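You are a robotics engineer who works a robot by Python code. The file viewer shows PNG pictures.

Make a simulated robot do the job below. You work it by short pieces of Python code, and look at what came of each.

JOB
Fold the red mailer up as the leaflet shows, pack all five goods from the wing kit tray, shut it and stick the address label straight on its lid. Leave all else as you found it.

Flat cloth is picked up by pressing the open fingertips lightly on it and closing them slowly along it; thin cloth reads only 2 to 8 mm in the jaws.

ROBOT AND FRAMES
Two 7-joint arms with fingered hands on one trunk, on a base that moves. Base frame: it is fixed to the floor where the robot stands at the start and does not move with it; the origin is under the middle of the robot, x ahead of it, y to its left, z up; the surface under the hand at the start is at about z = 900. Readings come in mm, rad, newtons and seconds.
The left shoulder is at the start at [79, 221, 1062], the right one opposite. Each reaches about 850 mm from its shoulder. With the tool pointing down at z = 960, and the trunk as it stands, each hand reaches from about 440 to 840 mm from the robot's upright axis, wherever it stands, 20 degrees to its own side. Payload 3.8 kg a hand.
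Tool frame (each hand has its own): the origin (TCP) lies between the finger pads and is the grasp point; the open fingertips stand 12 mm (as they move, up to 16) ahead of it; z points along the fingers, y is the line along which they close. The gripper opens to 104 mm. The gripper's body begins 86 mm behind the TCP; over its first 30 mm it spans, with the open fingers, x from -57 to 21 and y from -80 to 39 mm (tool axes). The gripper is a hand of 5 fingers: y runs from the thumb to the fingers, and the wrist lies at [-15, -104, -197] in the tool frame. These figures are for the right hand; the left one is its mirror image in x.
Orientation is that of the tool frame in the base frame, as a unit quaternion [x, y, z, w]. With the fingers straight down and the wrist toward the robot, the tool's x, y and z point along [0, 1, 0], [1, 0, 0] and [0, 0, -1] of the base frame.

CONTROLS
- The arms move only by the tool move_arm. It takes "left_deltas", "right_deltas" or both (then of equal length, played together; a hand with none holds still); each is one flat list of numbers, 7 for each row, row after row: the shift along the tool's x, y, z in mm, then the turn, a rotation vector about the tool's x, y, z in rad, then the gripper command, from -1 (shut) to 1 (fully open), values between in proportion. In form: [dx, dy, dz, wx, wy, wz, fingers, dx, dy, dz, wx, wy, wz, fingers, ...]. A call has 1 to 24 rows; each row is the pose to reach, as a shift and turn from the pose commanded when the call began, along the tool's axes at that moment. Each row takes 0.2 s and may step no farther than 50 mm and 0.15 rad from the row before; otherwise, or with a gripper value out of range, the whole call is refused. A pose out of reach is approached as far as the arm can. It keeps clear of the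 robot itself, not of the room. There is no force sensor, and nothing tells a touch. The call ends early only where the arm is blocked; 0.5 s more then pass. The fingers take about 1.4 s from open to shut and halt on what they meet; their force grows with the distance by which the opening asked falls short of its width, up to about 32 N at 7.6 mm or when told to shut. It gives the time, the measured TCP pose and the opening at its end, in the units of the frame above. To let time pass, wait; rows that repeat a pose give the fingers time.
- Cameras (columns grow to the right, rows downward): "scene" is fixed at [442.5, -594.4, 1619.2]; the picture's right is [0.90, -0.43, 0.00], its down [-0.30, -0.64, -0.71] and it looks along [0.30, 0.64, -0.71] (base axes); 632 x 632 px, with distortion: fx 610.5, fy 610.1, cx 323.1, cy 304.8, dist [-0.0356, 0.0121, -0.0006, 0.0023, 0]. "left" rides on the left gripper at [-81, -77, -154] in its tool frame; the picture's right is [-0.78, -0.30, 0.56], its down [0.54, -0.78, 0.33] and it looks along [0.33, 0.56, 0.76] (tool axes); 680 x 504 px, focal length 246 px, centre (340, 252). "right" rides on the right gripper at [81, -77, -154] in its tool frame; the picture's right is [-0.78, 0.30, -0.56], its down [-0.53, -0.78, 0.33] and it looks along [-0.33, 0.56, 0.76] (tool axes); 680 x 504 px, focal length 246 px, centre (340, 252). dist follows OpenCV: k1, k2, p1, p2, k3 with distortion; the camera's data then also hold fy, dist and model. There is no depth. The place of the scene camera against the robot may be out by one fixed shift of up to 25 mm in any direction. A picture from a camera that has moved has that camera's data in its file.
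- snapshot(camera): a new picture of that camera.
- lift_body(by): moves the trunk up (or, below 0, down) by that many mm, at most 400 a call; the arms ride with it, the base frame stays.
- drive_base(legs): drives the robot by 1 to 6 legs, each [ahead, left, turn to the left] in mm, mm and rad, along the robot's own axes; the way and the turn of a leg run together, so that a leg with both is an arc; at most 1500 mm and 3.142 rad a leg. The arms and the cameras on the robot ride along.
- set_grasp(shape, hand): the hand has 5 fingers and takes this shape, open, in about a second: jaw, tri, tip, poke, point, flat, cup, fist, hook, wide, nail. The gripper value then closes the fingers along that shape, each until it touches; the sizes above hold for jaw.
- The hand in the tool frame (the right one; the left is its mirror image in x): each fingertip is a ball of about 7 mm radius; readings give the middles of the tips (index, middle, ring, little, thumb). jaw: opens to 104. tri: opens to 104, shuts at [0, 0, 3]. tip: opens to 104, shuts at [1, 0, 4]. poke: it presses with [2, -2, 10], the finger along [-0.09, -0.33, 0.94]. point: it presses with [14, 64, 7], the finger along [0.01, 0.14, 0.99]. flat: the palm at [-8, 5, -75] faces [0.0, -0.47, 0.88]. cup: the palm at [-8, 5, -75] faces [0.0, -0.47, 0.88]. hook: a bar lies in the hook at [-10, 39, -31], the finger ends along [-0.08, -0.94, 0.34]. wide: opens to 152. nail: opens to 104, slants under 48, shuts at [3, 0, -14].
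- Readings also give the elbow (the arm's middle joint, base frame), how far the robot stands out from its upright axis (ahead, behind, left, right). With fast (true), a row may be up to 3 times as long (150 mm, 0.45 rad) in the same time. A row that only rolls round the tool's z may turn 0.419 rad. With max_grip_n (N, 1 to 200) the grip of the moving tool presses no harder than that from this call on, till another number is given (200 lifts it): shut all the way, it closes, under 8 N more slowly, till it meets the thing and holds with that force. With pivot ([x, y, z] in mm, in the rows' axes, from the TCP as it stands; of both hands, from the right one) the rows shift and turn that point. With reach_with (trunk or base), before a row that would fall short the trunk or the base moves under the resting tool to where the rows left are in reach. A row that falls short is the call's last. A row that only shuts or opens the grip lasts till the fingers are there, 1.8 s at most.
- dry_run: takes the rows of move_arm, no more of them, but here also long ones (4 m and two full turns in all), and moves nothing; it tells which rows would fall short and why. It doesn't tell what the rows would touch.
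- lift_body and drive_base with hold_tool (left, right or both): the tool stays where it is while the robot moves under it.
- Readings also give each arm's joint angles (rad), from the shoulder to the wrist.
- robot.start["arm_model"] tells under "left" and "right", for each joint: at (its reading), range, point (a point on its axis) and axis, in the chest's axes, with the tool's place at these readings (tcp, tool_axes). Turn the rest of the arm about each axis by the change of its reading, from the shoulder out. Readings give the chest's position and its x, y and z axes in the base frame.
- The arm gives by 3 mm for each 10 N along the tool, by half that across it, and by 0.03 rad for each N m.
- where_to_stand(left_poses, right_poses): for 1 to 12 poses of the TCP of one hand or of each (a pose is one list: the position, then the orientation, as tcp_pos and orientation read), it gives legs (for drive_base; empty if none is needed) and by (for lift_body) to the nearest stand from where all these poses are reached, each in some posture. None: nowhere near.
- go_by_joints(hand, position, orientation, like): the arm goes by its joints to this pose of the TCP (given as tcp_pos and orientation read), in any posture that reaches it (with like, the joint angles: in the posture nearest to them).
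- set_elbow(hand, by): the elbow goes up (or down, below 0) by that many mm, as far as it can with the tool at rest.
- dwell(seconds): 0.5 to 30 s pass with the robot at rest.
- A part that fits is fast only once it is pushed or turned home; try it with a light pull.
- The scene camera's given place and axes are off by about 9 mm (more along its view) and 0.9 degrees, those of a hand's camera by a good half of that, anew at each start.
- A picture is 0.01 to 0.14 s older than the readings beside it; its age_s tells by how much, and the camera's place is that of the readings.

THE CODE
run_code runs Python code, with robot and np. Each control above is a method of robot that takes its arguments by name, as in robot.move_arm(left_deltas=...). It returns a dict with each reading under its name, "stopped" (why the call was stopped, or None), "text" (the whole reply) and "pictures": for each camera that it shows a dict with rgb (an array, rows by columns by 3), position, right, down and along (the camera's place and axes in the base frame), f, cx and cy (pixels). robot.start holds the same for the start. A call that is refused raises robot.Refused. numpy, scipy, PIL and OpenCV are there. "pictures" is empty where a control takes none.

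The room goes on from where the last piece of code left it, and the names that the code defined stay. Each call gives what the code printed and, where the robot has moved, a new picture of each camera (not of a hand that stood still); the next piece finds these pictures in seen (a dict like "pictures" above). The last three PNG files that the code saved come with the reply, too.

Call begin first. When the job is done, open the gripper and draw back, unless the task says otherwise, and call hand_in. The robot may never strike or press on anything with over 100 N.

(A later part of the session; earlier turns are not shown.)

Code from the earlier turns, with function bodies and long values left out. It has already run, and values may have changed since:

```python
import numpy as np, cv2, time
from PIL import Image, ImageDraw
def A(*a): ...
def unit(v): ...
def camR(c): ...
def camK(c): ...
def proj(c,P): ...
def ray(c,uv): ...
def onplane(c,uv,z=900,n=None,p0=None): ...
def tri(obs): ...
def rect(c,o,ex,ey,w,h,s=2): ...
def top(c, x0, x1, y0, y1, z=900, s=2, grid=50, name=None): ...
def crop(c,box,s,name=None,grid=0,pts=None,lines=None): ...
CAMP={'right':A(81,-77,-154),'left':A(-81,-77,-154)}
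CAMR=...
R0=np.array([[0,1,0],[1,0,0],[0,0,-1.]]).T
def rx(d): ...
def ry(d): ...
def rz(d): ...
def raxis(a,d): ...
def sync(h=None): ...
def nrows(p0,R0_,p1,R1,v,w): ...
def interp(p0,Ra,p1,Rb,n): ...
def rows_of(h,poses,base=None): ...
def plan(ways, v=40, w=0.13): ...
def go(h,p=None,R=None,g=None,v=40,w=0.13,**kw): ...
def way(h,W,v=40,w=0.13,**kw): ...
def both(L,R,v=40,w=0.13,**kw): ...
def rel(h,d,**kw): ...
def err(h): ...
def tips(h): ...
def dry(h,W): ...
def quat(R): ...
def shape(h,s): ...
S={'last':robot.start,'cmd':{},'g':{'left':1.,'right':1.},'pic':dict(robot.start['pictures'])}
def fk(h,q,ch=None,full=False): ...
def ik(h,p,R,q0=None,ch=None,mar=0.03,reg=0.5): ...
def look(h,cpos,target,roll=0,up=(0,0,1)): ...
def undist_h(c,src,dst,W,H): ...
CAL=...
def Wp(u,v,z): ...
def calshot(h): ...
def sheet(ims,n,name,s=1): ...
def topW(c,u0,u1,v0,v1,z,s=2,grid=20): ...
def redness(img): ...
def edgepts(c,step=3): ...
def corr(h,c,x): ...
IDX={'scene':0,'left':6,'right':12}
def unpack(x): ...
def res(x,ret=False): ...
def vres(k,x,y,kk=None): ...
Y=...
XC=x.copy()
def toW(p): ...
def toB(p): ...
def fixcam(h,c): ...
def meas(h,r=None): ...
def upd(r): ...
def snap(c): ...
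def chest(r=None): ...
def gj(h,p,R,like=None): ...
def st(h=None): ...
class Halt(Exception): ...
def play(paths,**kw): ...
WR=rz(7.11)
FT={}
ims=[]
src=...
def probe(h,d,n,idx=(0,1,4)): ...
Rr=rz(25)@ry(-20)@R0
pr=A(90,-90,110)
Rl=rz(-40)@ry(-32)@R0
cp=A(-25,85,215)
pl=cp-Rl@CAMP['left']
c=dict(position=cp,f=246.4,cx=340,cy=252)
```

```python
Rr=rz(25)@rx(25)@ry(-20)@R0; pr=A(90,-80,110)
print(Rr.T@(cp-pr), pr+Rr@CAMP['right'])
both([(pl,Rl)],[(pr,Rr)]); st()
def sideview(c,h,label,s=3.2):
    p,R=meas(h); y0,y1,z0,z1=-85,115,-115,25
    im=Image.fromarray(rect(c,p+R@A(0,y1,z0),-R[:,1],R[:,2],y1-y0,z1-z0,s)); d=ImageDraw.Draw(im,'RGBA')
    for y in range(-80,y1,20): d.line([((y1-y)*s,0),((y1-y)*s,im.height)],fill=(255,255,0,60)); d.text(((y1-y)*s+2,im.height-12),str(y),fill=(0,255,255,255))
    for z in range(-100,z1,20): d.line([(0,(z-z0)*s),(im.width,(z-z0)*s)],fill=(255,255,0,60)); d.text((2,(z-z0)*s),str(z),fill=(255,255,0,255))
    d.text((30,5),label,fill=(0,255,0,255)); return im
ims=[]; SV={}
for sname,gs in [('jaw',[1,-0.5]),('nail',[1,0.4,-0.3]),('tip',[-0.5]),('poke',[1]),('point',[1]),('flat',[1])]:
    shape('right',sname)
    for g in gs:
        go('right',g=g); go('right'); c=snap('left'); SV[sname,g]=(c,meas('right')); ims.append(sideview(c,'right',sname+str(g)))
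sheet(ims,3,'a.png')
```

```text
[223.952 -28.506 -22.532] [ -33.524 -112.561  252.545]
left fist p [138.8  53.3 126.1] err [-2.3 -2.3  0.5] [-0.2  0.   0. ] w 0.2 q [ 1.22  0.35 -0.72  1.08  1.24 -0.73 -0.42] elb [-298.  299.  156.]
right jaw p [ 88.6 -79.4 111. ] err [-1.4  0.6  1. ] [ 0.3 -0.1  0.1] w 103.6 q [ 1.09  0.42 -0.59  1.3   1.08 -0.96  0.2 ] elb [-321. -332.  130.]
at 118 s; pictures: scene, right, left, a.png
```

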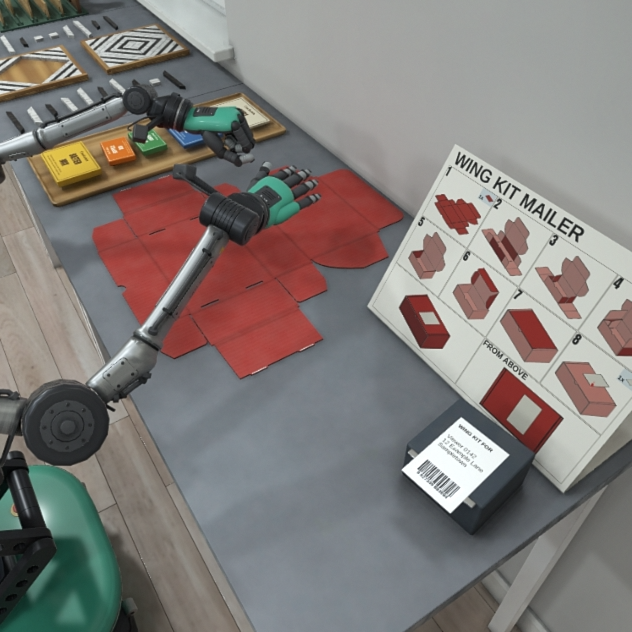

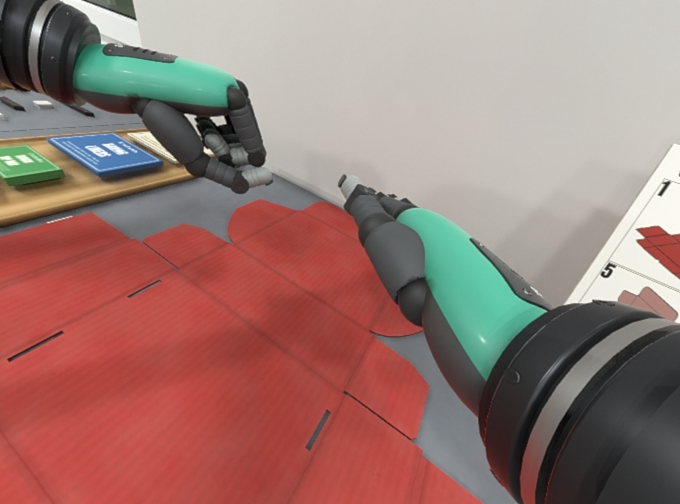

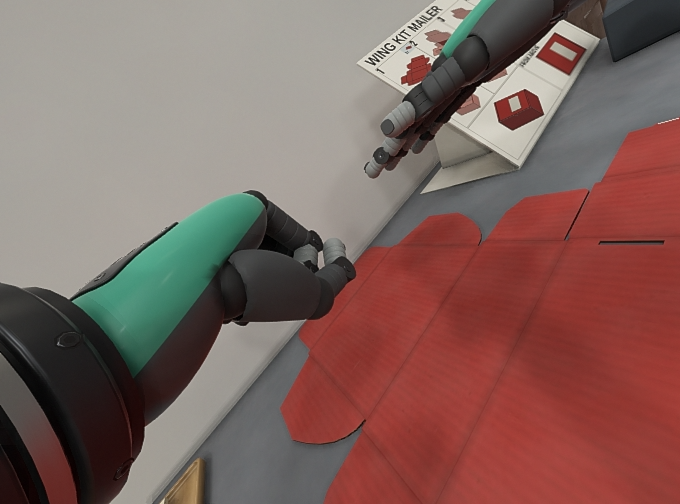

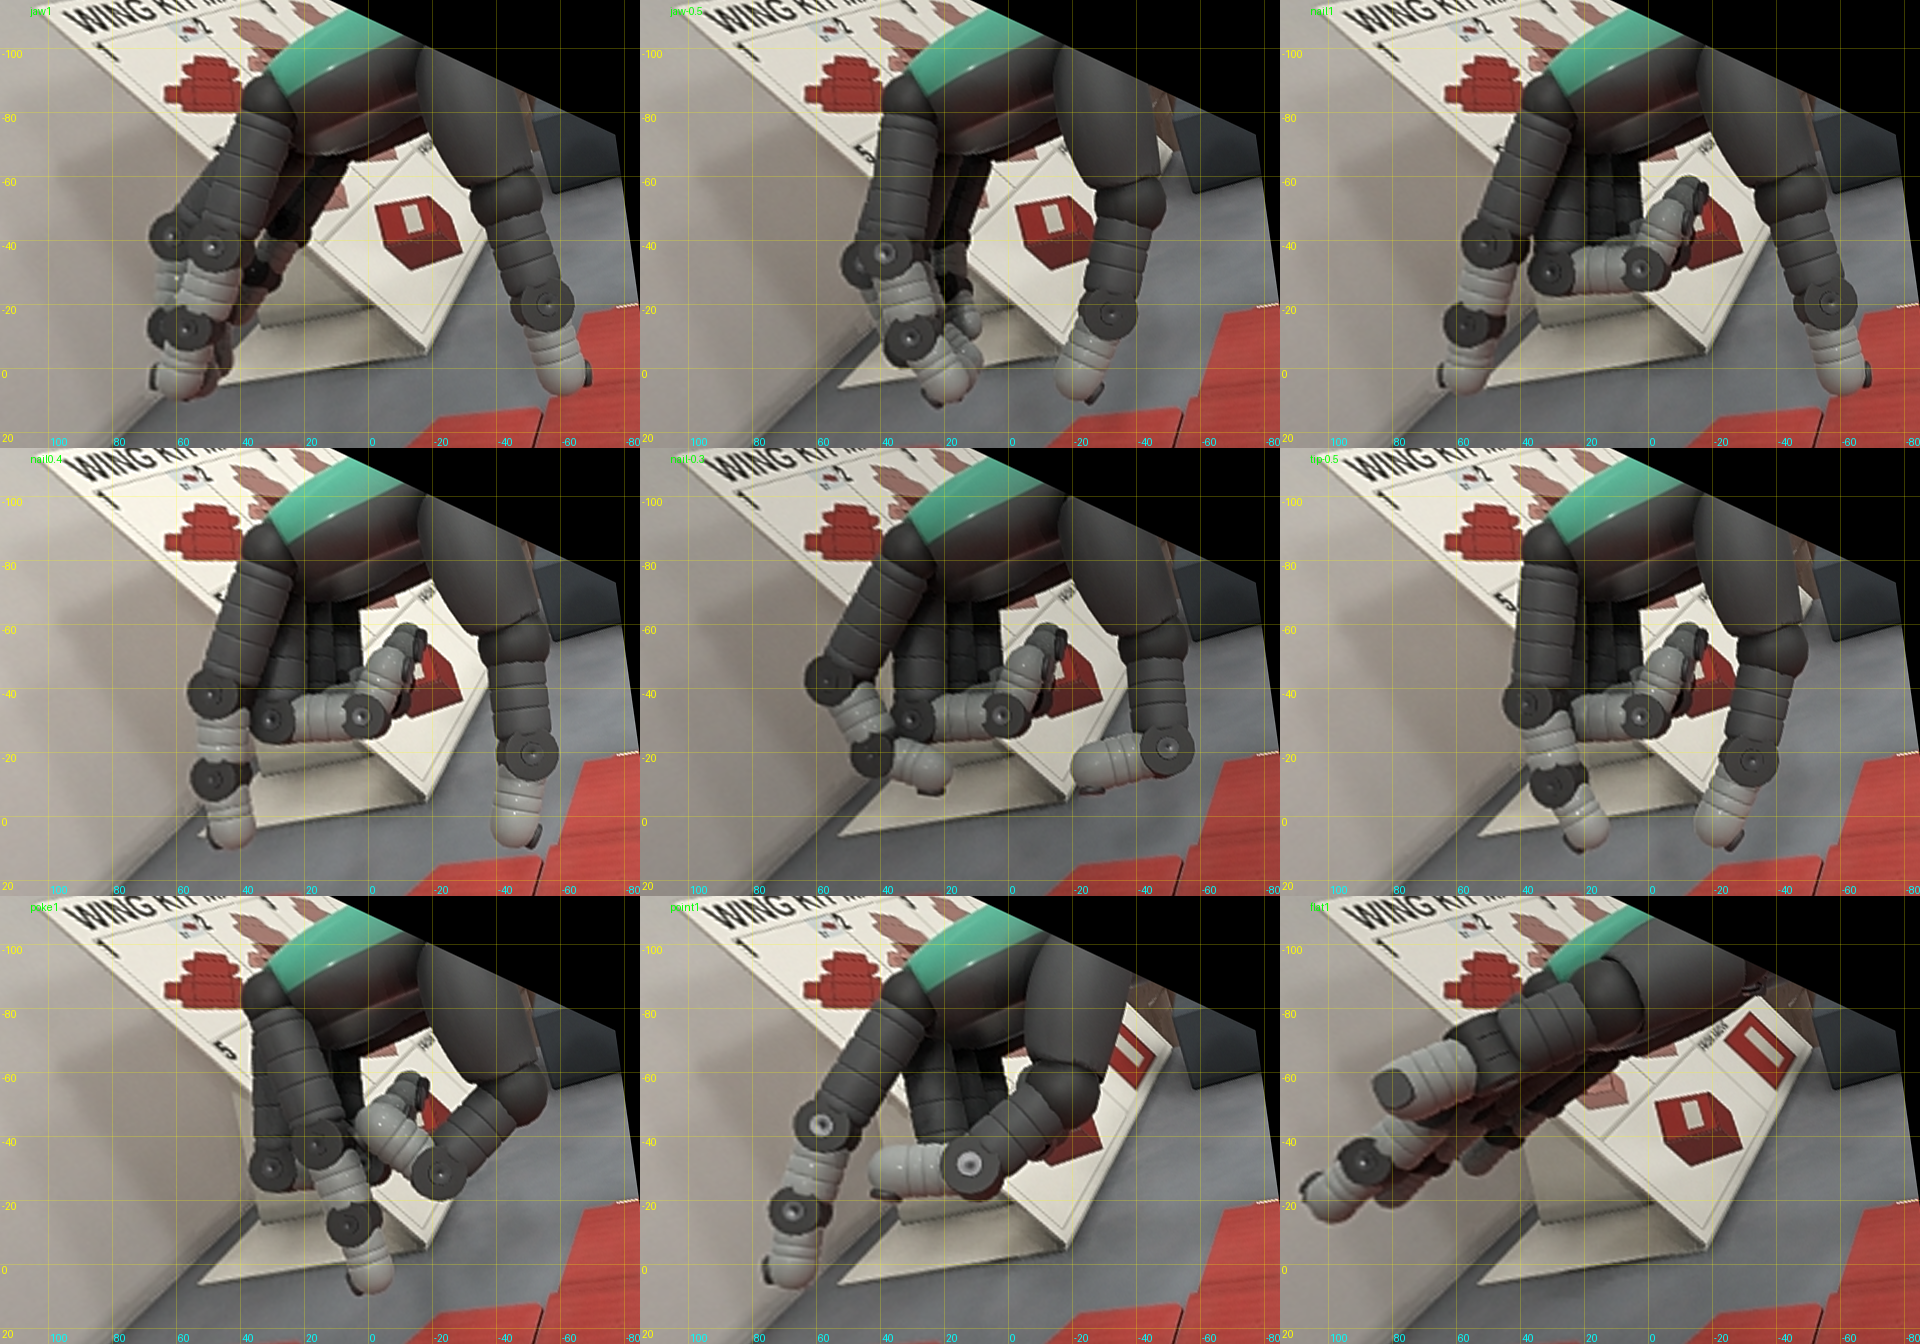

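```python
def calcam(k):
    h,c,m=CAL[k]; c=corr(h,c,XC[IDX[h]:IDX[h]+6]+Y[k]); c['position']=toW(c['position'])
    for kk in ['right','down','along']: c[kk]=WR.T@np.array(c[kk])
    return c
def mosaic(u0,u1,v0,v1,z,s):
    acc=0;ws=0
    uu,vv=np.meshgrid(u1-np.arange(int((u1-u0)*s))/s,v1-np.arange(int((v1-v0)*s))/s,indexing='ij'); Pw=np.stack([uu,vv,0*uu+z],-1)
    for k in range(1,17):
        c=calcam(k); h=CAL[k][0]; im=rect(c,(u1,v1,z),(0,-1,0),(-1,0,0),v1-v0,u1-u0,s).astype(float)
        m=np.nan_to_num(proj(c,Pw),nan=-9); px=m[...,0] if h=='right' else 680-m[...,0]; py=m[...,1]
        ok=(px>2)&(px<677)&(py>2)&(py<501)&((px<285)|(py<170)|((px<335)&(py<330)))
        d=Pw-c['position']; dep=d@c['along']; w=ok*(np.abs(d[...,2])/np.maximum(dep,1)**3*1e4)**2
        acc=acc+im*w[...,None]; ws=ws+w
    return (acc/(ws[...,None]+1e-12)).astype(np.uint8)
def gridim(M,u1,v1,s,g=10):
    im=Image.fromarray(M); d=ImageDraw.Draw(im,'RGBA')
    for x in range(int(u1//g*g),-999,-g):
        if (u1-x)*s>im.height: break
        d.line([(0,(u1-x)*s),(14,(u1-x)*s)],fill=(255,255,0,255)); d.text((16,(u1-x)*s-5),str(x),fill=(255,255,0,255))
    for y in range(int(v1//g*g),-999,-g):
        if (v1-y)*s>im.width: break
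        d.line([((v1-y)*s,0),((v1-y)*s,14)],fill=(0,255,255,255)); d.text(((v1-y)*s-8,16),str(y),fill=(0,255,255,255))
    return im
M=mosaic(-175,410,-310,310,3.3,2.5); gridim(M,410,310,2.5,20).save('a.png')
M2=mosaic(-100,100,-305,-105,3.3,6); gridim(M2,100,-105,6,10).save('b.png')
from scipy.signal import find_peaks
def prof(M,u1,v1,s,axis,a,b):
    G=M[...,0].astype(float)
    if axis=='u': p=G[:,int((v1-b)*s):int((v1-a)*s)].mean(1); co=u1-np.arange(len(p))/s
    else: p=G[int((u1-b)*s):int((u1-a)*s)].mean(0); co=v1-np.arange(len(p))/s
    q=cv2.GaussianBlur(p[:,None],(0,0),8).ravel()-p; k,_=find_peaks(q,height=1.5,distance=6); return [(round(co[i],1),round(q[i],1)) for i in k]
print(prof(M,410,310,2.5,'u',20,80)); 
for a,b in [(-20,20),(-55,-32),(-140,-95),(95,140),(240,290)]: print(a,b,prof(M,410,310,2.5,'v',a,b))
```

```text
np.float64(2.2)), (np.float64(-12.4), np.float64(2.3)), (np.float64(-19.6), np.float64(2.6)), (np.float64(-27.2), np.float64(2.6)), (np.float64(-35.2), np.float64(2.7)), (np.float64(-42.8), np.float64(1.8)), (np.float64(-50.0), np.float64(2.1)), (np.float64(-58.0), np.float64(2.3)), (np.float64(-66.0), np.float64(1.9)), (np.float64(-74.0), np.float64(2.4)), (np.float64(-81.2), np.float64(3.1)), (np.float64(-88.4), np.float64(2.4)), (np.float64(-96.4), np.float64(2.8)), (np.float64(-103.2), np.float64(2.3)), (np.float64(-111.6), np.float64(2.8)), (np.float64(-125.2), np.float64(9.4)), (np.float64(-140.8), np.float64(2.3)), (np.float64(-147.6), np.float64(1.8)), (np.float64(-156.0), np.float64(1.8)), (np.float64(-163.6), np.float64(2.0)), (np.float64(-171.6), np.float64(1.7)), (np.float64(-178.8), np.float64(1.9)), (np.float64(-186.8), np.float64(1.7)), (np.float64(-194.0), np.float64(1.8)), (np.float64(-206.4), np.float64(4.7)), (np.float64(-213.6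), np.float64(6.5)), (np.float64(-229.2), np.float64(2.1)), (np.float64(-237.2), np.float64(3.0)), (np.float64(-244.0), np.float64(2.7)), (np.float64(-252.4), np.float64(1.9)), (np.float64(-260.0), np.float64(1.8)), (np.float64(-267.6), np.float64(2.0)), (np.float64(-275.2), np.float64(2.7)), (np.float64(-282.8), np.float64(2.1)), (np.float64(-294.8), np.float64(14.6))]
-55 -32 [(np.float64(266.0), np.float64(13.7)), (np.float64(262.0), np.float64(10.0)), (np.float64(259.2), np.float64(21.5)), (np.float64(245.2), np.float64(2.3)), (np.float64(237.2), np.float64(2.6)), (np.float64(229.6), np.float64(2.4)), (np.float64(213.6), np.float64(8.3)), (np.float64(206.8), np.float64(6.9)), (np.float64(195.2), np.float64(3.2)), (np.float64(188.8), np.float64(3.4)), (np.float64(180.8), np.float64(2.7)), (np.float64(172.8), np.float64(2.5)), (np.float64(165.2), np.float64(3.1)), (np.float64(158.0), np.float64(2.2)), (np.float64(149.6), np.float64(3.5)), (np.float64(142.4), np.float64(2.2)), (np.float64(126.0), np.float64(2.1)), (np.float64(120.0), np.float64(44.4)), (np.float64(103.2), np.float64(1.9)), (np.float64(94.8), np.float64(2.9)), (np.float64(87.6), np.float64(1.9)), (np.float64(79.6), np.float64(2.2)), (np.float64(72.4), np.float64(2.3)), (np.float64(64.4), np.float64(3.0)), (np.float64(56.4), np.float64(2.8)), (np.float64(41.2), np.float64(2.6)), (np.float64(34.0), np.float64(3.1)), (np.float64(26.0), np.float64(1.7)), (np.float64(18.4), np.float64(2.4)), (np.float64(10.8), np.float64(2.4)), (np.float64(3.6), np.float64(3.1)), (np.float64(-4.4), np.float64(2.2)), (np.float64(-12.4), np.float64(2.9)), (np.float64(-19.6), np.float64(3.0)), (np.float64(-26.8), np.float64(1.8)), (np.float64(-35.2), np.float64(2.1)), (np.float64(-42.4), np.float64(2.3)), (np.float64(-50.0), np.float64(1.7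)), (np.float64(-57.2), np.float64(1.9)), (np.float64(-66.0), np.float64(3.0)), (np.float64(-72.8), np.float64(2.4)), (np.float64(-81.2), np.float64(3.3)), (np.float64(-88.4), np.float64(2.4)), (np.float64(-96.0), np.float64(2.0)), (np.float64(-104.4), np.float64(2.7)), (np.float64(-120.0), np.float64(43.6)), (np.float64(-140.8), np.float64(1.6)), (np.float64(-148.4), np.float64(2.3)), (np.float64(-156.0), np.float64(2.2)), (np.float64(-163.6), np.float64(2.7)), (np.float64(-171.2), np.float64(2.7)), (np.float64(-179.2), np.float64(1.9)), (np.float64(-186.4), np.float64(2.7)), (np.float64(-194.4), np.float64(1.9)), (np.float64(-206.4), np.float64(4.4)), (np.float64(-213.6), np.float64(7.4)), (np.float64(-229.6), np.float64(1.9)), (np.float64(-236.8), np.float64(2.4)), (np.float64(-244.8), np.float64(2.3)), (np.float64(-252.0), np.float64(1.6)), (np.float64(-260.0), np.float64(1.9)), (np.float64(-268.0), np.float64(1.9)), (np.float64(-275.2), np.float64(1.8)), (np.float64(-283.2), np.float64(2.7)), (np.float64(-292.0), np.float64(13.4)), (np.float64(-296.8), np.float64(34.2))]
-140 -95 [(np.float64(280.0), np.float64(13.2)), (np.float64(201.2), np.float64(22.9)), (np.float64(190.8), np.float64(2.7)), (np.float64(183.6), np.float64(3.3)), (np.float64(175.6), np.float64(3.1)), (np.float64(168.4), np.float64(2.0)), (np.float64(160.4), np.float64(2.5)), (np.float64(152.8), np.float64(2.1)), (np.float64(144.4), np.float64(2.5)), (np.float64(137.6), np.float64(1.9)), (np.float64(122.4), np.float64(12.1)), (np.float64(105.2), np.float64(2.8)), (np.float64(97.6), np.float64(2.8)), (np.float64(90.4), np.float64(2.2)), (np.float64(82.4), np.float64(2.0)), (np.float64(74.4), np.float64(2.1)), (np.float64(66.8), np.float64(2.2)), (np.float64(59.6), np.float64(2.1)), (np.float64(52.0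), np.float64(2.5)), (np.float64(44.0), np.float64(2.4)), (np.float64(35.6), np.float64(1.7)), (np.float64(28.8), np.float64(2.4)), (np.float64(21.2), np.float64(2.7)), (np.float64(13.2), np.float64(2.3)), (np.float64(5.6), np.float64(1.9)), (np.float64(-1.6), np.float64(2.9)), (np.float64(-10.0), np.float64(2.0)), (np.float64(-17.6), np.float64(2.6)), (np.float64(-24.8), np.float64(3.0)), (np.float64(-32.4), np.float64(2.8)), (np.float64(-40.4), np.float64(2.3)), (np.float64(-48.0), np.float64(2.3)), (np.float64(-55.2), np.float64(2.8)), (np.float64(-63.6), np.float64(2.4)), (np.float64(-71.2), np.float64(3.1)), (np.float64(-78.4), np.float64(2.3)), (np.float64(-86.0), np.float64(2.0)), (np.float64(-94.0), np.float64(2.9)), (np.float64(-101.6), np.float64(2.4)), (np.float64(-108.8), np.float64(2.6)), (np.float64(-122.8), np.float64(11.7)), (np.float64(-137.6), np.float64(3.1)), (np.float64(-145.2), np.float64(3.1)), (np.float64(-152.4), np.float64(2.3)), (np.float64(-160.4), np.float64(2.4)), (np.float64(-168.0), np.float64(2.0)), (np.float64(-176.0), np.float64(1.9)), (np.float64(-183.2), np.float64(1.7)), (np.float64(-190.4), np.float64(1.6)), (np.float64(-201.2), np.float64(24.4))]
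95 140 [(np.float64(300.8), np.float64(1.6)), (np.float64(201.6), np.float64(15.0)), (np.float64(184.0), np.float64(2.0)), (np.float64(176.8), np.float64(2.7)), (np.float64(168.8), np.float64(2.6)), (np.float64(161.6), np.float64(2.7)), (np.float64(154.0), np.float64(2.0)), (np.float64(146.4), np.float64(2.2)), (np.float64(138.8), np.float64(1.8)), (np.float64(131.6), np.float64(1.8)), (np.float64(122.4), np.float64(9.0)), (np.float64(110.8), np.float64(1.8)), (np.float64(102.8), np.float64(2.6)), (np.float64(95.6), np.float64(2.4)), (np.float64(87.2), np.float64(2.1)), (np.float64(80.0), np.float64(2.0)), (np.float64(72.8), np.float64(2.3)), (np.float64(64.8), np.float64(2.1)), (np.float64(57.2), np.float64(2.2)), (np.float64(49.2), np.float64(2.6)), (np.float64(42.0), np.float64(2.4)), (np.float64(34.0), np.float64(2.1)), (np.float64(26.4), np.float64(2.3)), (np.float64(19.2), np.float64(2.2)), (np.float64(11.2), np.float64(2.2)), (np.float64(3.6), np.float64(2.1)), (np.float64(-4.0), np.float64(1.9)), (np.float64(-11.6), np.float64(1.7)), (np.float64(-19.2), np.float64(2.0)), (np.float64(-26.8), np.float64(2.1)), (np.float64(-34.8), np.float64(1.8)), (np.float64(-42.4), np.float64(1.7)), (np.float64(-49.6), np.float64(2.0)), (np.float64(-57.6), np.float64(1.6)), (np.float64(-65.6), np.float64(2.0)), (np.float64(-72.8), np.float64(2.3)), (np.float64(-80.4), np.float64(1.8)), (np.float64(-88.8), np.float64(1.6)), (np.float64(-96.0), np.float64(2.0)), (np.float64(-103.2), np.float64(2.1)), (np.float64(-111.2), np.float64(1.8)), (np.float64(-120.0), np.float64(2.9)), (np.float64(-122.4), np.float64(9.3)), (np.float64(-140.8), np.float64(2.1)), (np.float64(-148.0), np.float64(2.2)), (np.float64(-156.0), np.float64(1.9)), (np.float64(-163.2), np.float64(1.7)), (np.float64(-170.8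), np.float64(2.3)), (np.float64(-186.8), np.float64(1.8)), (np.float64(-201.6), np.float64(14.0))]
240 290 [(np.float64(309.2), np.float64(5.1)), (np.float64(303.6), np.float64(3.8)), (np.float64(189.2), np.float64(9.3)), (np.float64(114.0), np.float64(6.1)), (np.float64(-18.0), np.float64(1.5)), (np.float64(-114.4), np.float64(5.8)), (np.float64(-188.8), np.float64(8.4)), (np.float64(-268.8), np.float64(30.8))]
at 118 s; pictures: a.png, b.png
```

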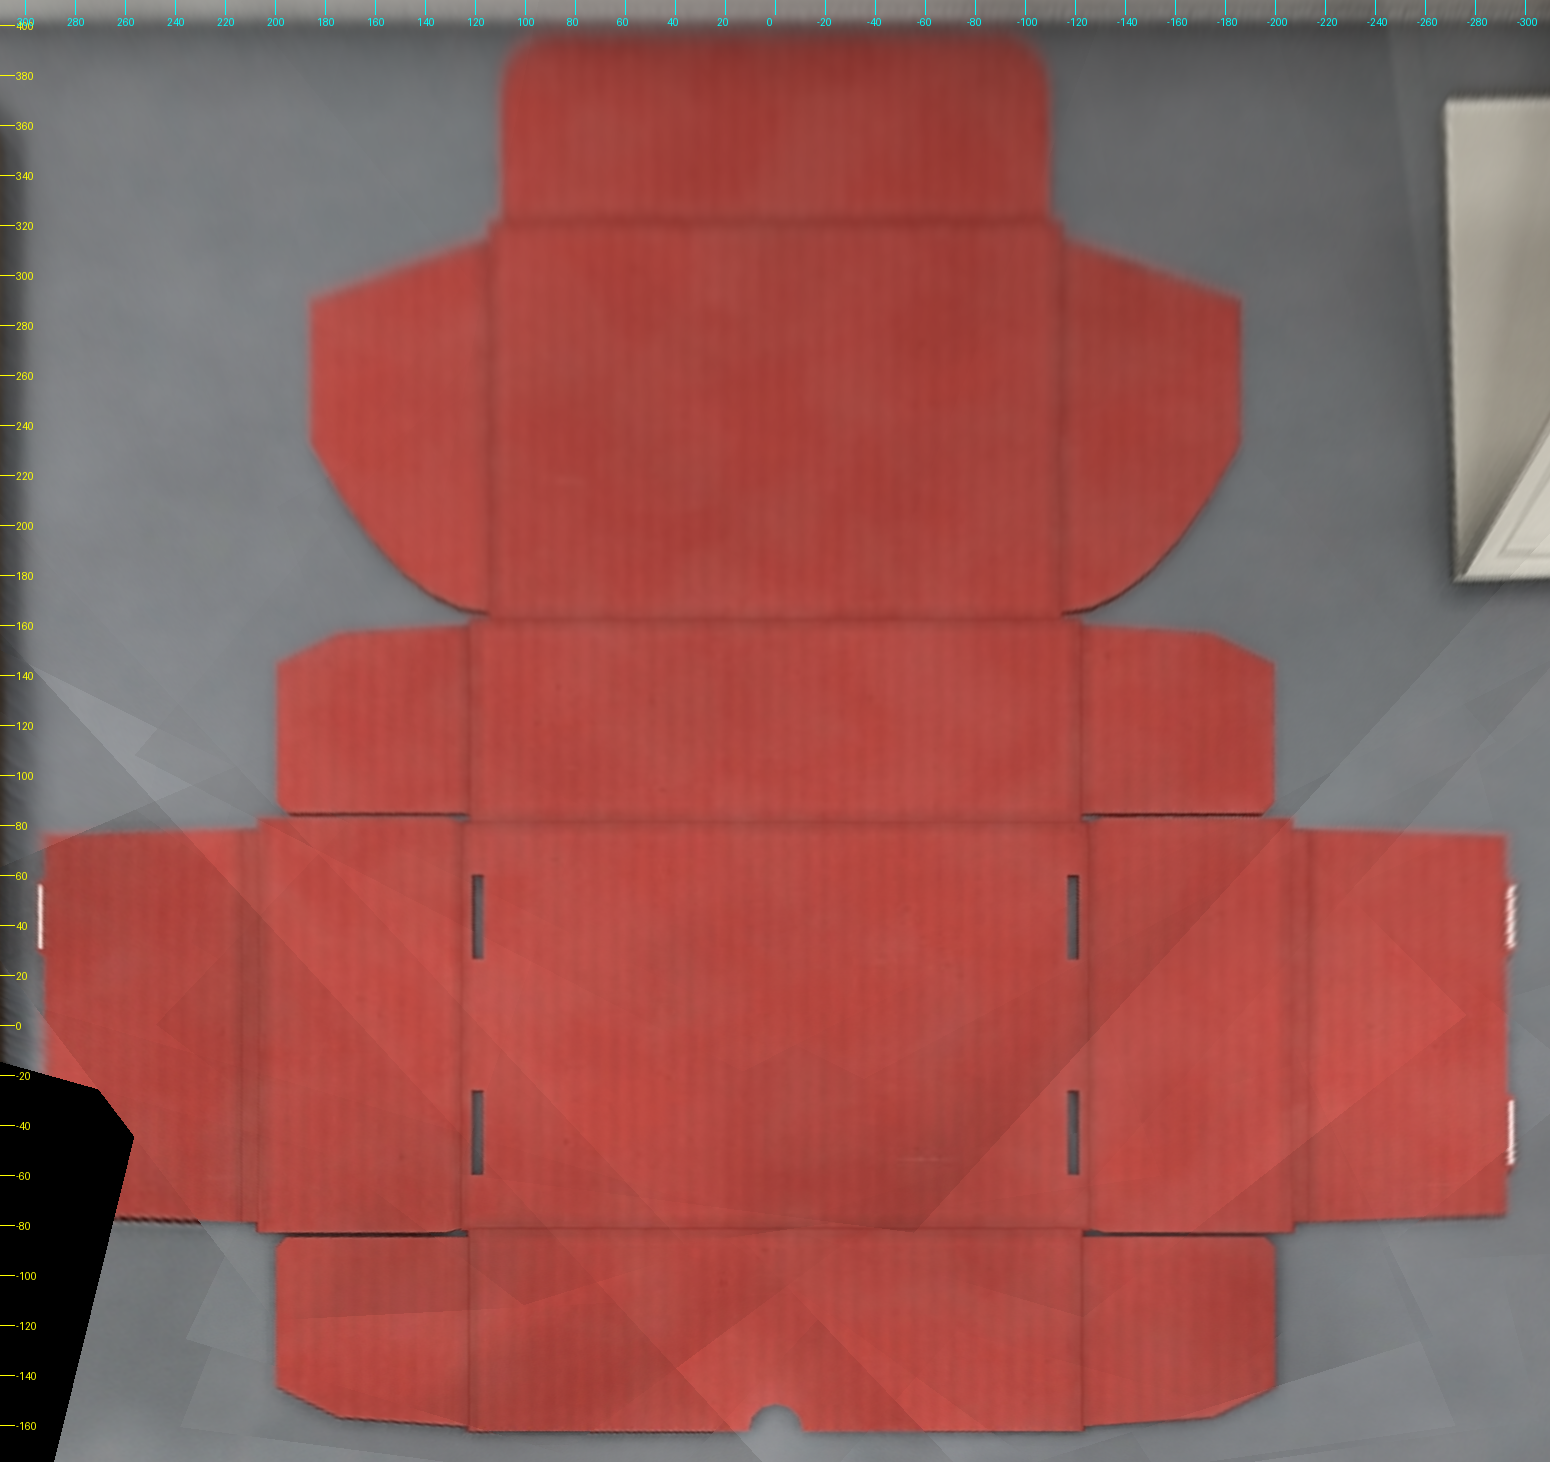

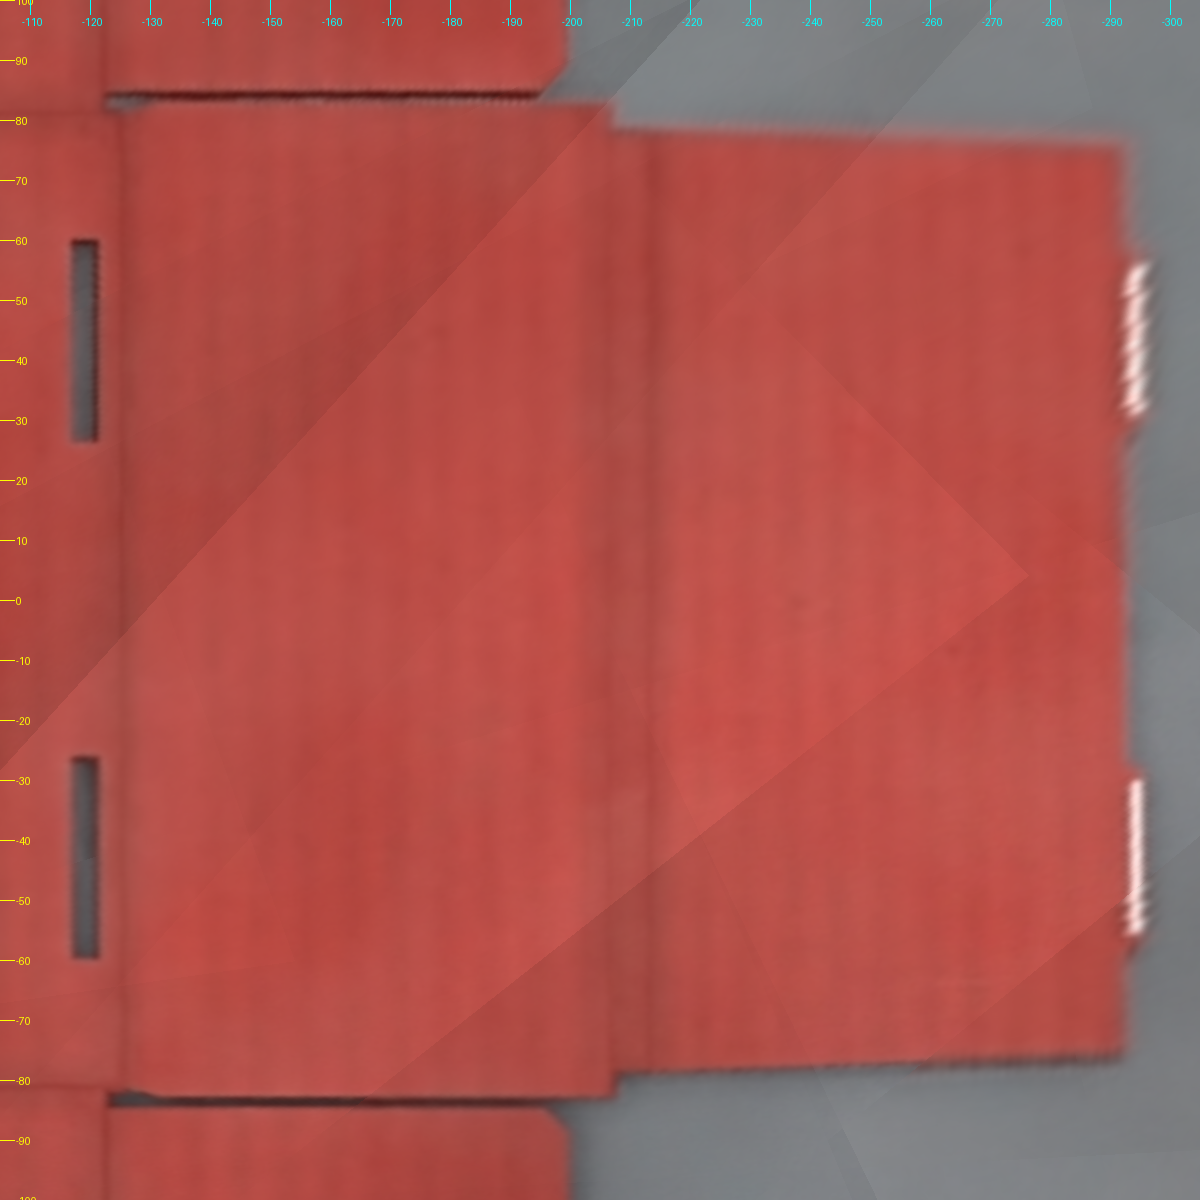

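```python
lib5 = r'''
def mir(P): return [(a,-b) for a,b in P][::-1]
PAN={} # name:(parent,point on hinge,outward dir,polygon)
PAN['base']=(None,None,None,[(-81.2,-125.3),(81.2,-125.3),(81.2,125.3),(-81.2,125.3)])
PAN['F']=('base',(-81.2,0),(-1,0),[(-162.3,-122.5),(-81.2,-122.5),(-81.2,122.5),(-162.3,122.5)])
PAN['B']=('base',(81.2,0),(1,0),[(81.2,-122.5),(162.3,-122.5),(162.3,122.5),(81.2,122.5)])
PAN['lid']=('B',(162.3,0),(1,0),[(162.3,-114.2),(321.5,-114.2),(321.5,114.2),(162.3,114.2)])
PAN['T']=('lid',(321.5,0),(1,0),[(321.5,-110),(379,-109.5),(389,-104.5),(395.7,-93),(395.7,93),(389,104.5),(379,109.5),(321.5,110)])
_e=[(84,122.5),(160.3,122.5),(157,175),(144.5,199.7),(89,199.7),(84,195)]
_side={'eB':('B',122.5,_e),'eF':('F',122.5,[(-a,b) for a,b in _e][::-1]),
 'S':('base',125.3,[(-82.6,125.3),(82.6,125.3),(82.6,206.5),(-82.6,206.5)]),
 'P':('S*',206.5,[(-78.9,206.5),(78.9,206.5),(78.6,213.6),(-78.6,213.6)]),
 'I':('P*',213.6,[(-78.6,213.6),(78.6,213.6),(75.8,292.6),(-75.8,292.6)]),
 'D':('lid',114.2,[(164.5,114.2),(315,114.2),(289.8,186),(233,186),(212,175),(193.7,161.5),(181,150),(172,138),(166,125)])}
for k,(par,v,poly) in _side.items():
    for s,sg in [('L',1),('R',-1)]:
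        PAN[k+s]=(par.replace('*',s),(0,sg*v),(0,sg),poly if sg>0 else mir(poly))
Z0=2.5
def frames(b):
    T={'base':(rz(b.get('yaw',0))@ry(b.get('pitch',0))@rx(b.get('roll',0)),A(b.get('u',0),b.get('v',0),Z0+b.get('z',0)))}
    for k,(par,p,d,poly) in PAN.items():
        if par is None: continue
        Rp,tp=T[par]; ax=np.cross([d[0],d[1],0],[0,0,1.]); Rk=cv2.Rodrigues(ax*np.radians(b.get(k,0.)))[0]; p=A(p[0],p[1],0)
        T[k]=(Rp@Rk,tp+Rp@(p-Rk@p))
    return T
def bpt(b,k,u,v,n=0,T=None):
    R,t=(T or frames(b))[k]; return t+R@A(u,v,n)
def polys(b):
    T=frames(b); return {k:np.c_[np.array(PAN[k][3],float),np.zeros(len(PAN[k][3]))]@T[k][0].T+T[k][1] for k in PAN}
def wire(b):
    L=[]
    for k,P in polys(b).items():
        for i in range(len(P)): L.append(np.linspace(P[i],P[(i+1)%len(P)],6))
    return L
def pdist(P2,poly):
    a=np.array(poly,float); d=np.roll(a,-1,0)-a; e=P2[:,None]-a
    s=np.clip((e*d).sum(-1)/(d*d).sum(1),0,1); D=np.linalg.norm(e-s[...,None]*d,axis=-1).min(1)
    cr=d[:,0]*e[...,1]-d[:,1]*e[...,0]; ins=(cr>=0).all(1)|(cr<=0).all(1); return np.where(ins,0,D)
# ---- hand model (right hand, tool frame)
TIP0={'flat':[[11.9,95.2,-23.5],[-10.8,101.2,-16.3],[-32.3,89.1,-15.6],[-56.1,66.5,-28.7],[40.6,56.6,-47.3]],
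'poke':[[1.8,2.8,3.5],[-8.6,-3.4,-41.5],[-24.6,-6.4,-49.1],[-38.1,-9.0,-56.8],[12.4,-0.8,-37.0]],
'point':[[13.9,63.5,0.8],[-9.1,-7.9,-51.9],[-25.2,-11.1,-56.8],[-37.7,-10.2,-61.6],[18.0,33.3,-27.3]],
'hook':[[7.4,34.6,-16.1],[-10.6,39.5,-8.0],[-29.0,33.7,-14.9],[-48.4,26.4,-29.3],[46.9,50.0,-43.0]],
'fist':[[5.2,-6.0,-54.3],[-10.6,-8.1,-51.7],[-25.3,-10.0,-58.8],[-36.3,-9.7,-62.4],[20.6,20.9,-19.0]]}
def tips0(sh,g):
    if sh in TIP0: return np.array(TIP0[sh],float)
    y=7.5+26*(g+1); cur=[[-9,-4,-46.5],[-24.7,-7.3,-55],[-36,-8,-61]]
    if sh=='jaw': return np.array([[6.4,y,4],[-11.3,y,4],[-27.5,y+.5,0],[-43,y+1,-12-7*max(g,0)],[0,-y,2.6]])
    if sh=='tri': return np.array([[8,y,4],[-9,y,4],cur[1],cur[2],[0,-y,2.6]])
    z=3 if sh=='tip' else np.interp(g,[-0.1,0.3],[-14.5,3])
    return np.array([[0,y,z]]+cur+[[0,-y,z]])
MCP=np.array([[10,31,-84],[-11,33,-82],[-30,27,-83],[-47,16,-86.]]); FL=np.array([[49,26,17],[52,28,17],[48,26,17],[39,21,16.]])
def finger(i,tip):
    m=MCP[i]; L=FL[i]; t=tip-m; r=np.hypot(t[1],t[2]); bs=np.linspace(0,1.9,60)
    E=L[0]+L[1]*np.exp(1j*bs)+L[2]*np.exp(1j*bs*1.7); b=np.interp(-r,-abs(E),bs)
    E=L[0]+L[1]*np.exp(1j*b)+L[2]*np.exp(1j*b*1.7); a=np.exp(1j*(np.arctan2(t[2],t[1])-np.angle(E)))
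    p1=a*L[0]; p2=p1+a*L[1]*np.exp(1j*b)
    return [m,m+A(t[0]*.55,p1.real,p1.imag),m+A(t[0]*.8,p2.real,p2.imag),tip]
def thumb(sh,g,tip):
    c=A(4,-28,-95)
    if sh=='poke': return [c,A(10,-43,-53),A(12,-21,-29),tip]
    if sh=='point': return [c,A(12,-17,-52),A(17,11,-31),tip]
    if sh=='fist': return [c,A(12,-27,-52),A(18,-3,-24),tip]
    if sh in('flat','hook'): return [c,A(25,6,-76),tip*0.6+0.4*A(25,6,-76),tip]
    if sh=='nail' and g<0.1: return [c,A(1,tip[1]*.4-36,-53),A(0,tip[1]-23.5,tip[2]-6),tip]
    return [c,A(1,-38+tip[1]*.12,-52),A(0,-20+tip[1]*.62,-19),tip]
_HC={}
def hspheres(h,sh,g):
    key=(h,sh,round(g,2))
    if key in _HC: return _HC[key]
    T=tips0(sh,g); out=[]; nm=[]
    def cap(a,b,r0,r1,name):
        a=np.array(a,float); b=np.array(b,float); n=max(2,int(np.linalg.norm(b-a)/(0.8*min(r0,r1)))+1)
        for t in np.linspace(0,1,n): out.append(np.r_[a+(b-a)*t,r0+(r1-r0)*t]); nm.append(name)
    for i,n in enumerate(['idx','mid','rng','lit']):
        J=finger(i,T[i]); cap(J[0],J[1],10,8.5,n+'1'); cap(J[1],J[2],8.5,7.5,n+'2'); cap(J[2],J[3],7.5,7.2,n+'3')
    J=thumb(sh,g,T[4]); cap(J[0],J[1],17,12,'th1'); cap(J[1],J[2],10,8.5,'th2'); cap(J[2],J[3],8.5,7.5,'th3')
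    for xx in [6,-10,-26,-42]:
        cap((xx,18-(8 if xx<-40 else 0),-87),(xx*.7-4,-42,-116),16,19,'palm')
    cap((-15,-70,-152),(-15,-104,-197),44,46,'wrist'); cap((-15,-50,-125),(-15,-70,-152),30,44,'wrist')
    cap((81,-77,-154),(88,-88,-169),19,19,'cam'); cap((80,-90,-172),(20,-90,-175),10,10,'cam')
    o=np.array(out)
    if h=='left': o[:,0]*=-1
    _HC[key]=(o,np.array(nm)); return _HC[key]
def hworld(h,p,R,sh=None,g=None):
    o,nm=hspheres(h,sh or S['last'][h+'_shape'],S['g'][h] if g is None else g); return p+o[:,:3]@R.T,o[:,3],nm
def clear(h,p,R,b,sh=None,g=None,lim=8,skip=()):
    C,r,nm=hworld(h,np.array(p,float),R,sh,g); T=frames(b); out={}
    for k in PAN:
        if k in skip: continue
        Q=(C-T[k][1])@T[k][0]; d=np.hypot(pdist(Q[:,:2],PAN[k][3]),Q[:,2])-r-0.8; i=d.argmin()
        if d[i]<lim: out[k]=(str(nm[i]),round(float(d[i]),1))
    d=np.where(C[:,0]>-228-r,C[:,2]-r-1.5,99); i=d.argmin()
    if d[i]<lim: out['table']=(str(nm[i]),round(float(d[i]),1))
    return out
def hh(L,Rr):
    C1,r1,n1=hworld('left',*L); C2,r2,n2=hworld('right',*Rr); D=np.linalg.norm(C1[:,None]-C2,axis=-1)-r1[:,None]-r2
    i,j=np.unravel_index(D.argmin(),D.shape); return round(float(D[i,j]),1),str(n1[i]),str(n2[j])
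def tcp_for(h,pt,R,off):
    o=np.array(off,float).copy()
    if h=='left': o[0]*=-1
    return np.array(pt,float)-R@o
def ov(c,b,box=None,s=2,name=None,hands=(),pts=None,grid=0):
    box=box or (0,0,c['rgb'].shape[1],c['rgb'].shape[0]); im=crop(c,box,s,lines=wire(b) if b is not None else None,pts=pts,grid=grid); d=ImageDraw.Draw(im,'RGBA')
    for h in hands:
        C,r,nm=hworld(h,*meas(h)); q=proj(c,C); rr=r*c['f']/((C-c['position'])@c['along'])*s
        for (x,y),k in zip(q,rr):
            if np.isfinite(x) and 0<k<400: x=(x+.5-box[0])*s; y=(y+.5-box[1])*s; d.ellipse([x-k,y-k,x+k,y+k],outline=(255,255,0,70))
    if name: im.save(name)
    return im
def sheet(ims,n,name,s=1):
    ims=[np.array(i) for i in ims]; h=max(i.shape[0] for i in ims); w=max(i.shape[1] for i in ims)
    M=np.zeros((h*((len(ims)+n-1)//n),w*n,3),np.uint8)
    for k,i in enumerate(ims): M[k//n*h:k//n*h+i.shape[0],k%n*w:k%n*w+i.shape[1]]=i[...,:3]
    im=Image.fromarray(M); im=im.resize((int(im.width*s),int(im.height*s)),Image.LANCZOS); im.save(name)
'''
open('lib5.py','w').write(lib5); exec(lib5)
BX={}
shape('right','nail'); go('right',g=-0.3)
ov(snap('scene'),BX,(0,80,420,420),3.2,'a.png',hands=('left','right'))
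ov(snap('right'),BX,(0,0,500,400),2.5,'b.png',hands=('left',))
```

```text
at 121 s; pictures: scene, right, a.png, b.png
```

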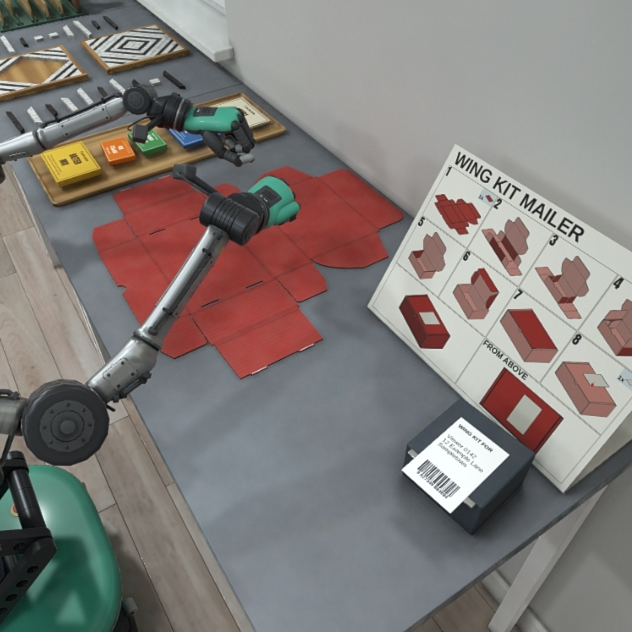

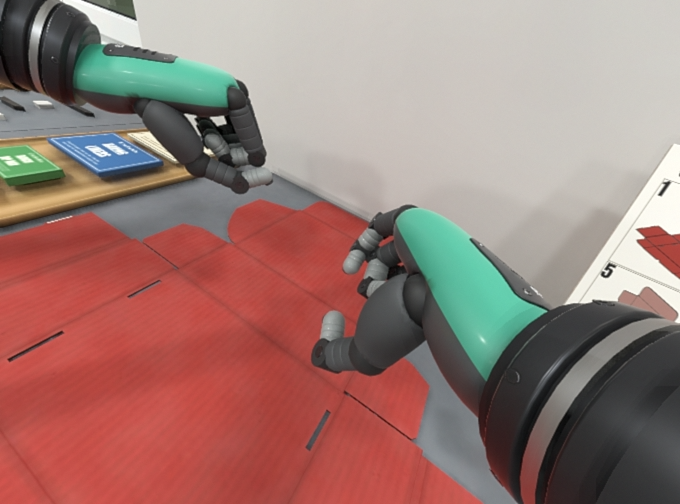

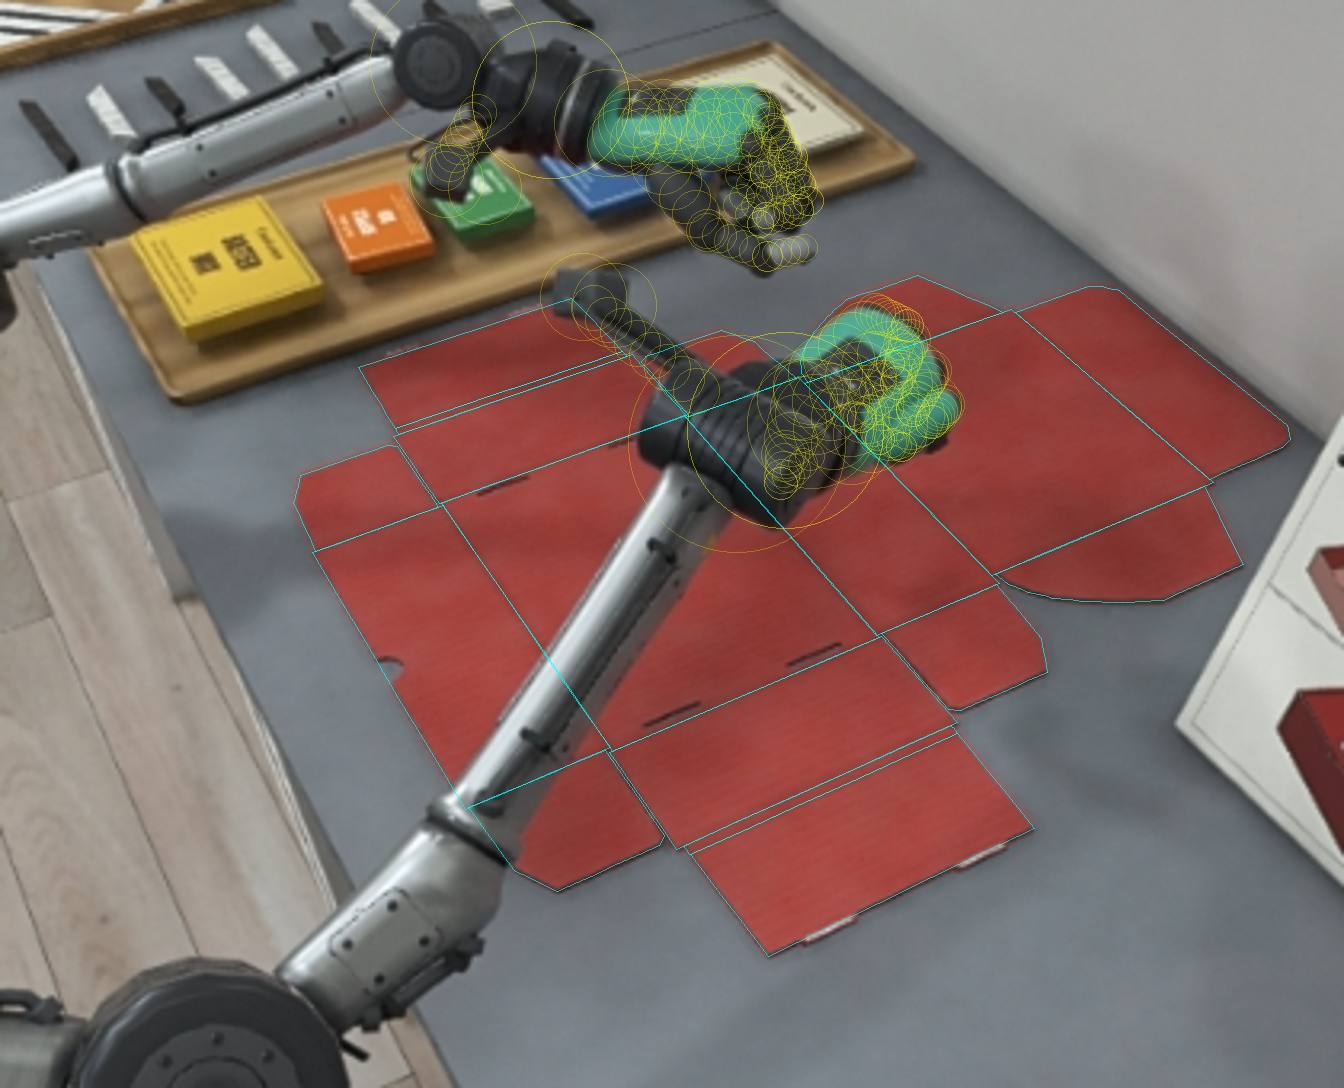

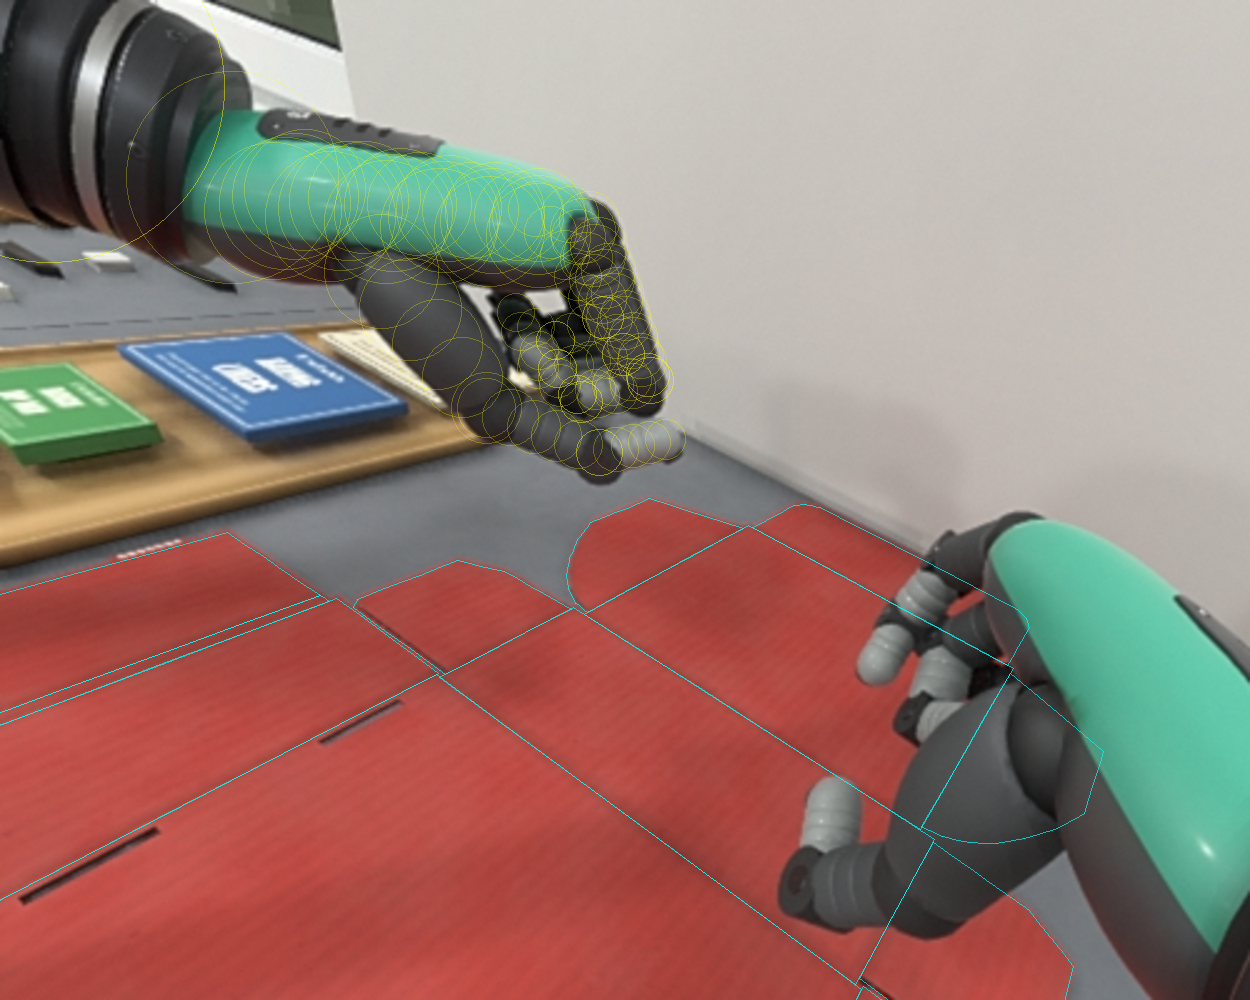

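```python
both([((60,150,130),rz(-50)@ry(-10)@R0)],[((-100,-120,110),ry(-7)@R0)])
shape('left','jaw')
RL=rz(-55)@R0
go('left',(15,62,60),RL,g=0.6); go('left',(15,62,20)); go('left',(15,62,10),v=5); st('left')
Rs=ry(-7)@R0; TH=A(2.5,-25.5,-15.5)
go('right',tcp_for('right',(-176,-40,40),Rs,TH),Rs); st('right'); print(S['last']['right_fingertips'])
go('right',tcp_for('right',(-176,-40,15),Rs,TH),Rs,v=15); st('right')
probe('right',(0,0,-1.5),6,idx=(0,4)); print(tips('right')[[0,4]])
crop(snap('right'),(220,220,420,420),5,'a.png'); 
```

```text
left jaw p [15.9 61.3 14.8] err [ 0.9 -0.7  4.8] [-0.6 -0.  -0. ] w 81.7 q [ 1.2   0.45 -0.91  1.27  1.24 -1.19 -0.38] elb [-315.  319.  150.]
right nail p [-149.7  -44.6   30.5] err [-0.9 -2.1  2.8] [ 0.2 -0.2  0.1] w 36.4 q [ 0.92  0.53 -1.03  2.21  0.3  -1.75  1.14] elb [-358. -354.   90.]
[[2.6, 25.5, -14.3], [-8.5, -3.5, -46.6], [-25.5, -7.3, -55.1], [-36.1, -7.0, -61.0], [1.9, -26.5, -14.8]]
right nail p [-149.9  -42.1    5.3] err [-1.1  0.4  2.6] [ 0.2 -0.2  0.1] w 36.4 q [ 0.88  0.55 -1.06  2.19  0.25 -1.69  1.16] elb [-370. -358.   82.]
[-148.8  -42.5    1.2] err [-0.7 -0.   1.4] [ 0.2 -0.2  0.1] fk [-1.  -0.2  1.8] [[2.6, 25.5, -14.3], [1.9, -26.5, -14.8]]
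[-148.8  -42.5   -0.3] err [-0.8 -0.   1.6] [ 0.2 -0.2  0.1] fk [-1.7  0.3  0.6] [[2.6, 25.5, -14.3], [1.9, -26.5, -14.8]]
[-148.8  -42.5   -1.8] err [-0.3 -0.9  1.8] [ 0.2 -0.2  0.1] fk [-1.1  0.   1.3] [[2.6, 25.5, -14.3], [1.9, -26.5, -14.8]]
[-148.8  -42.5   -3.3] err [-0.4 -1.   2.6] [ 0.2 -0.2  0.1] fk [-0.7 -0.7  2.3] [[2.6, 25.5, -14.3], [1.9, -26.5, -14.8]]
[-148.8  -42.5   -4.8] err [-1.1  0.2  1.5] [ 0.2 -0.2  0.1] fk [-1.3 -0.4  1.1] [[2.6, 25.5, -14.3], [1.9, -26.5, -14.8]]
[-148.8  -42.5   -6.3] err [0.  0.4 1.7] [ 0.2 -0.2  0.1] fk [-1.4  0.2  0.9] [[2.6, 25.5, -14.3], [1.9, -26.5, -14.8]]
[[-125.243  -39.518   12.776]
 [-176.898  -40.315    6.788]]
at 132 s; pictures: scene, right, left, a.png
```

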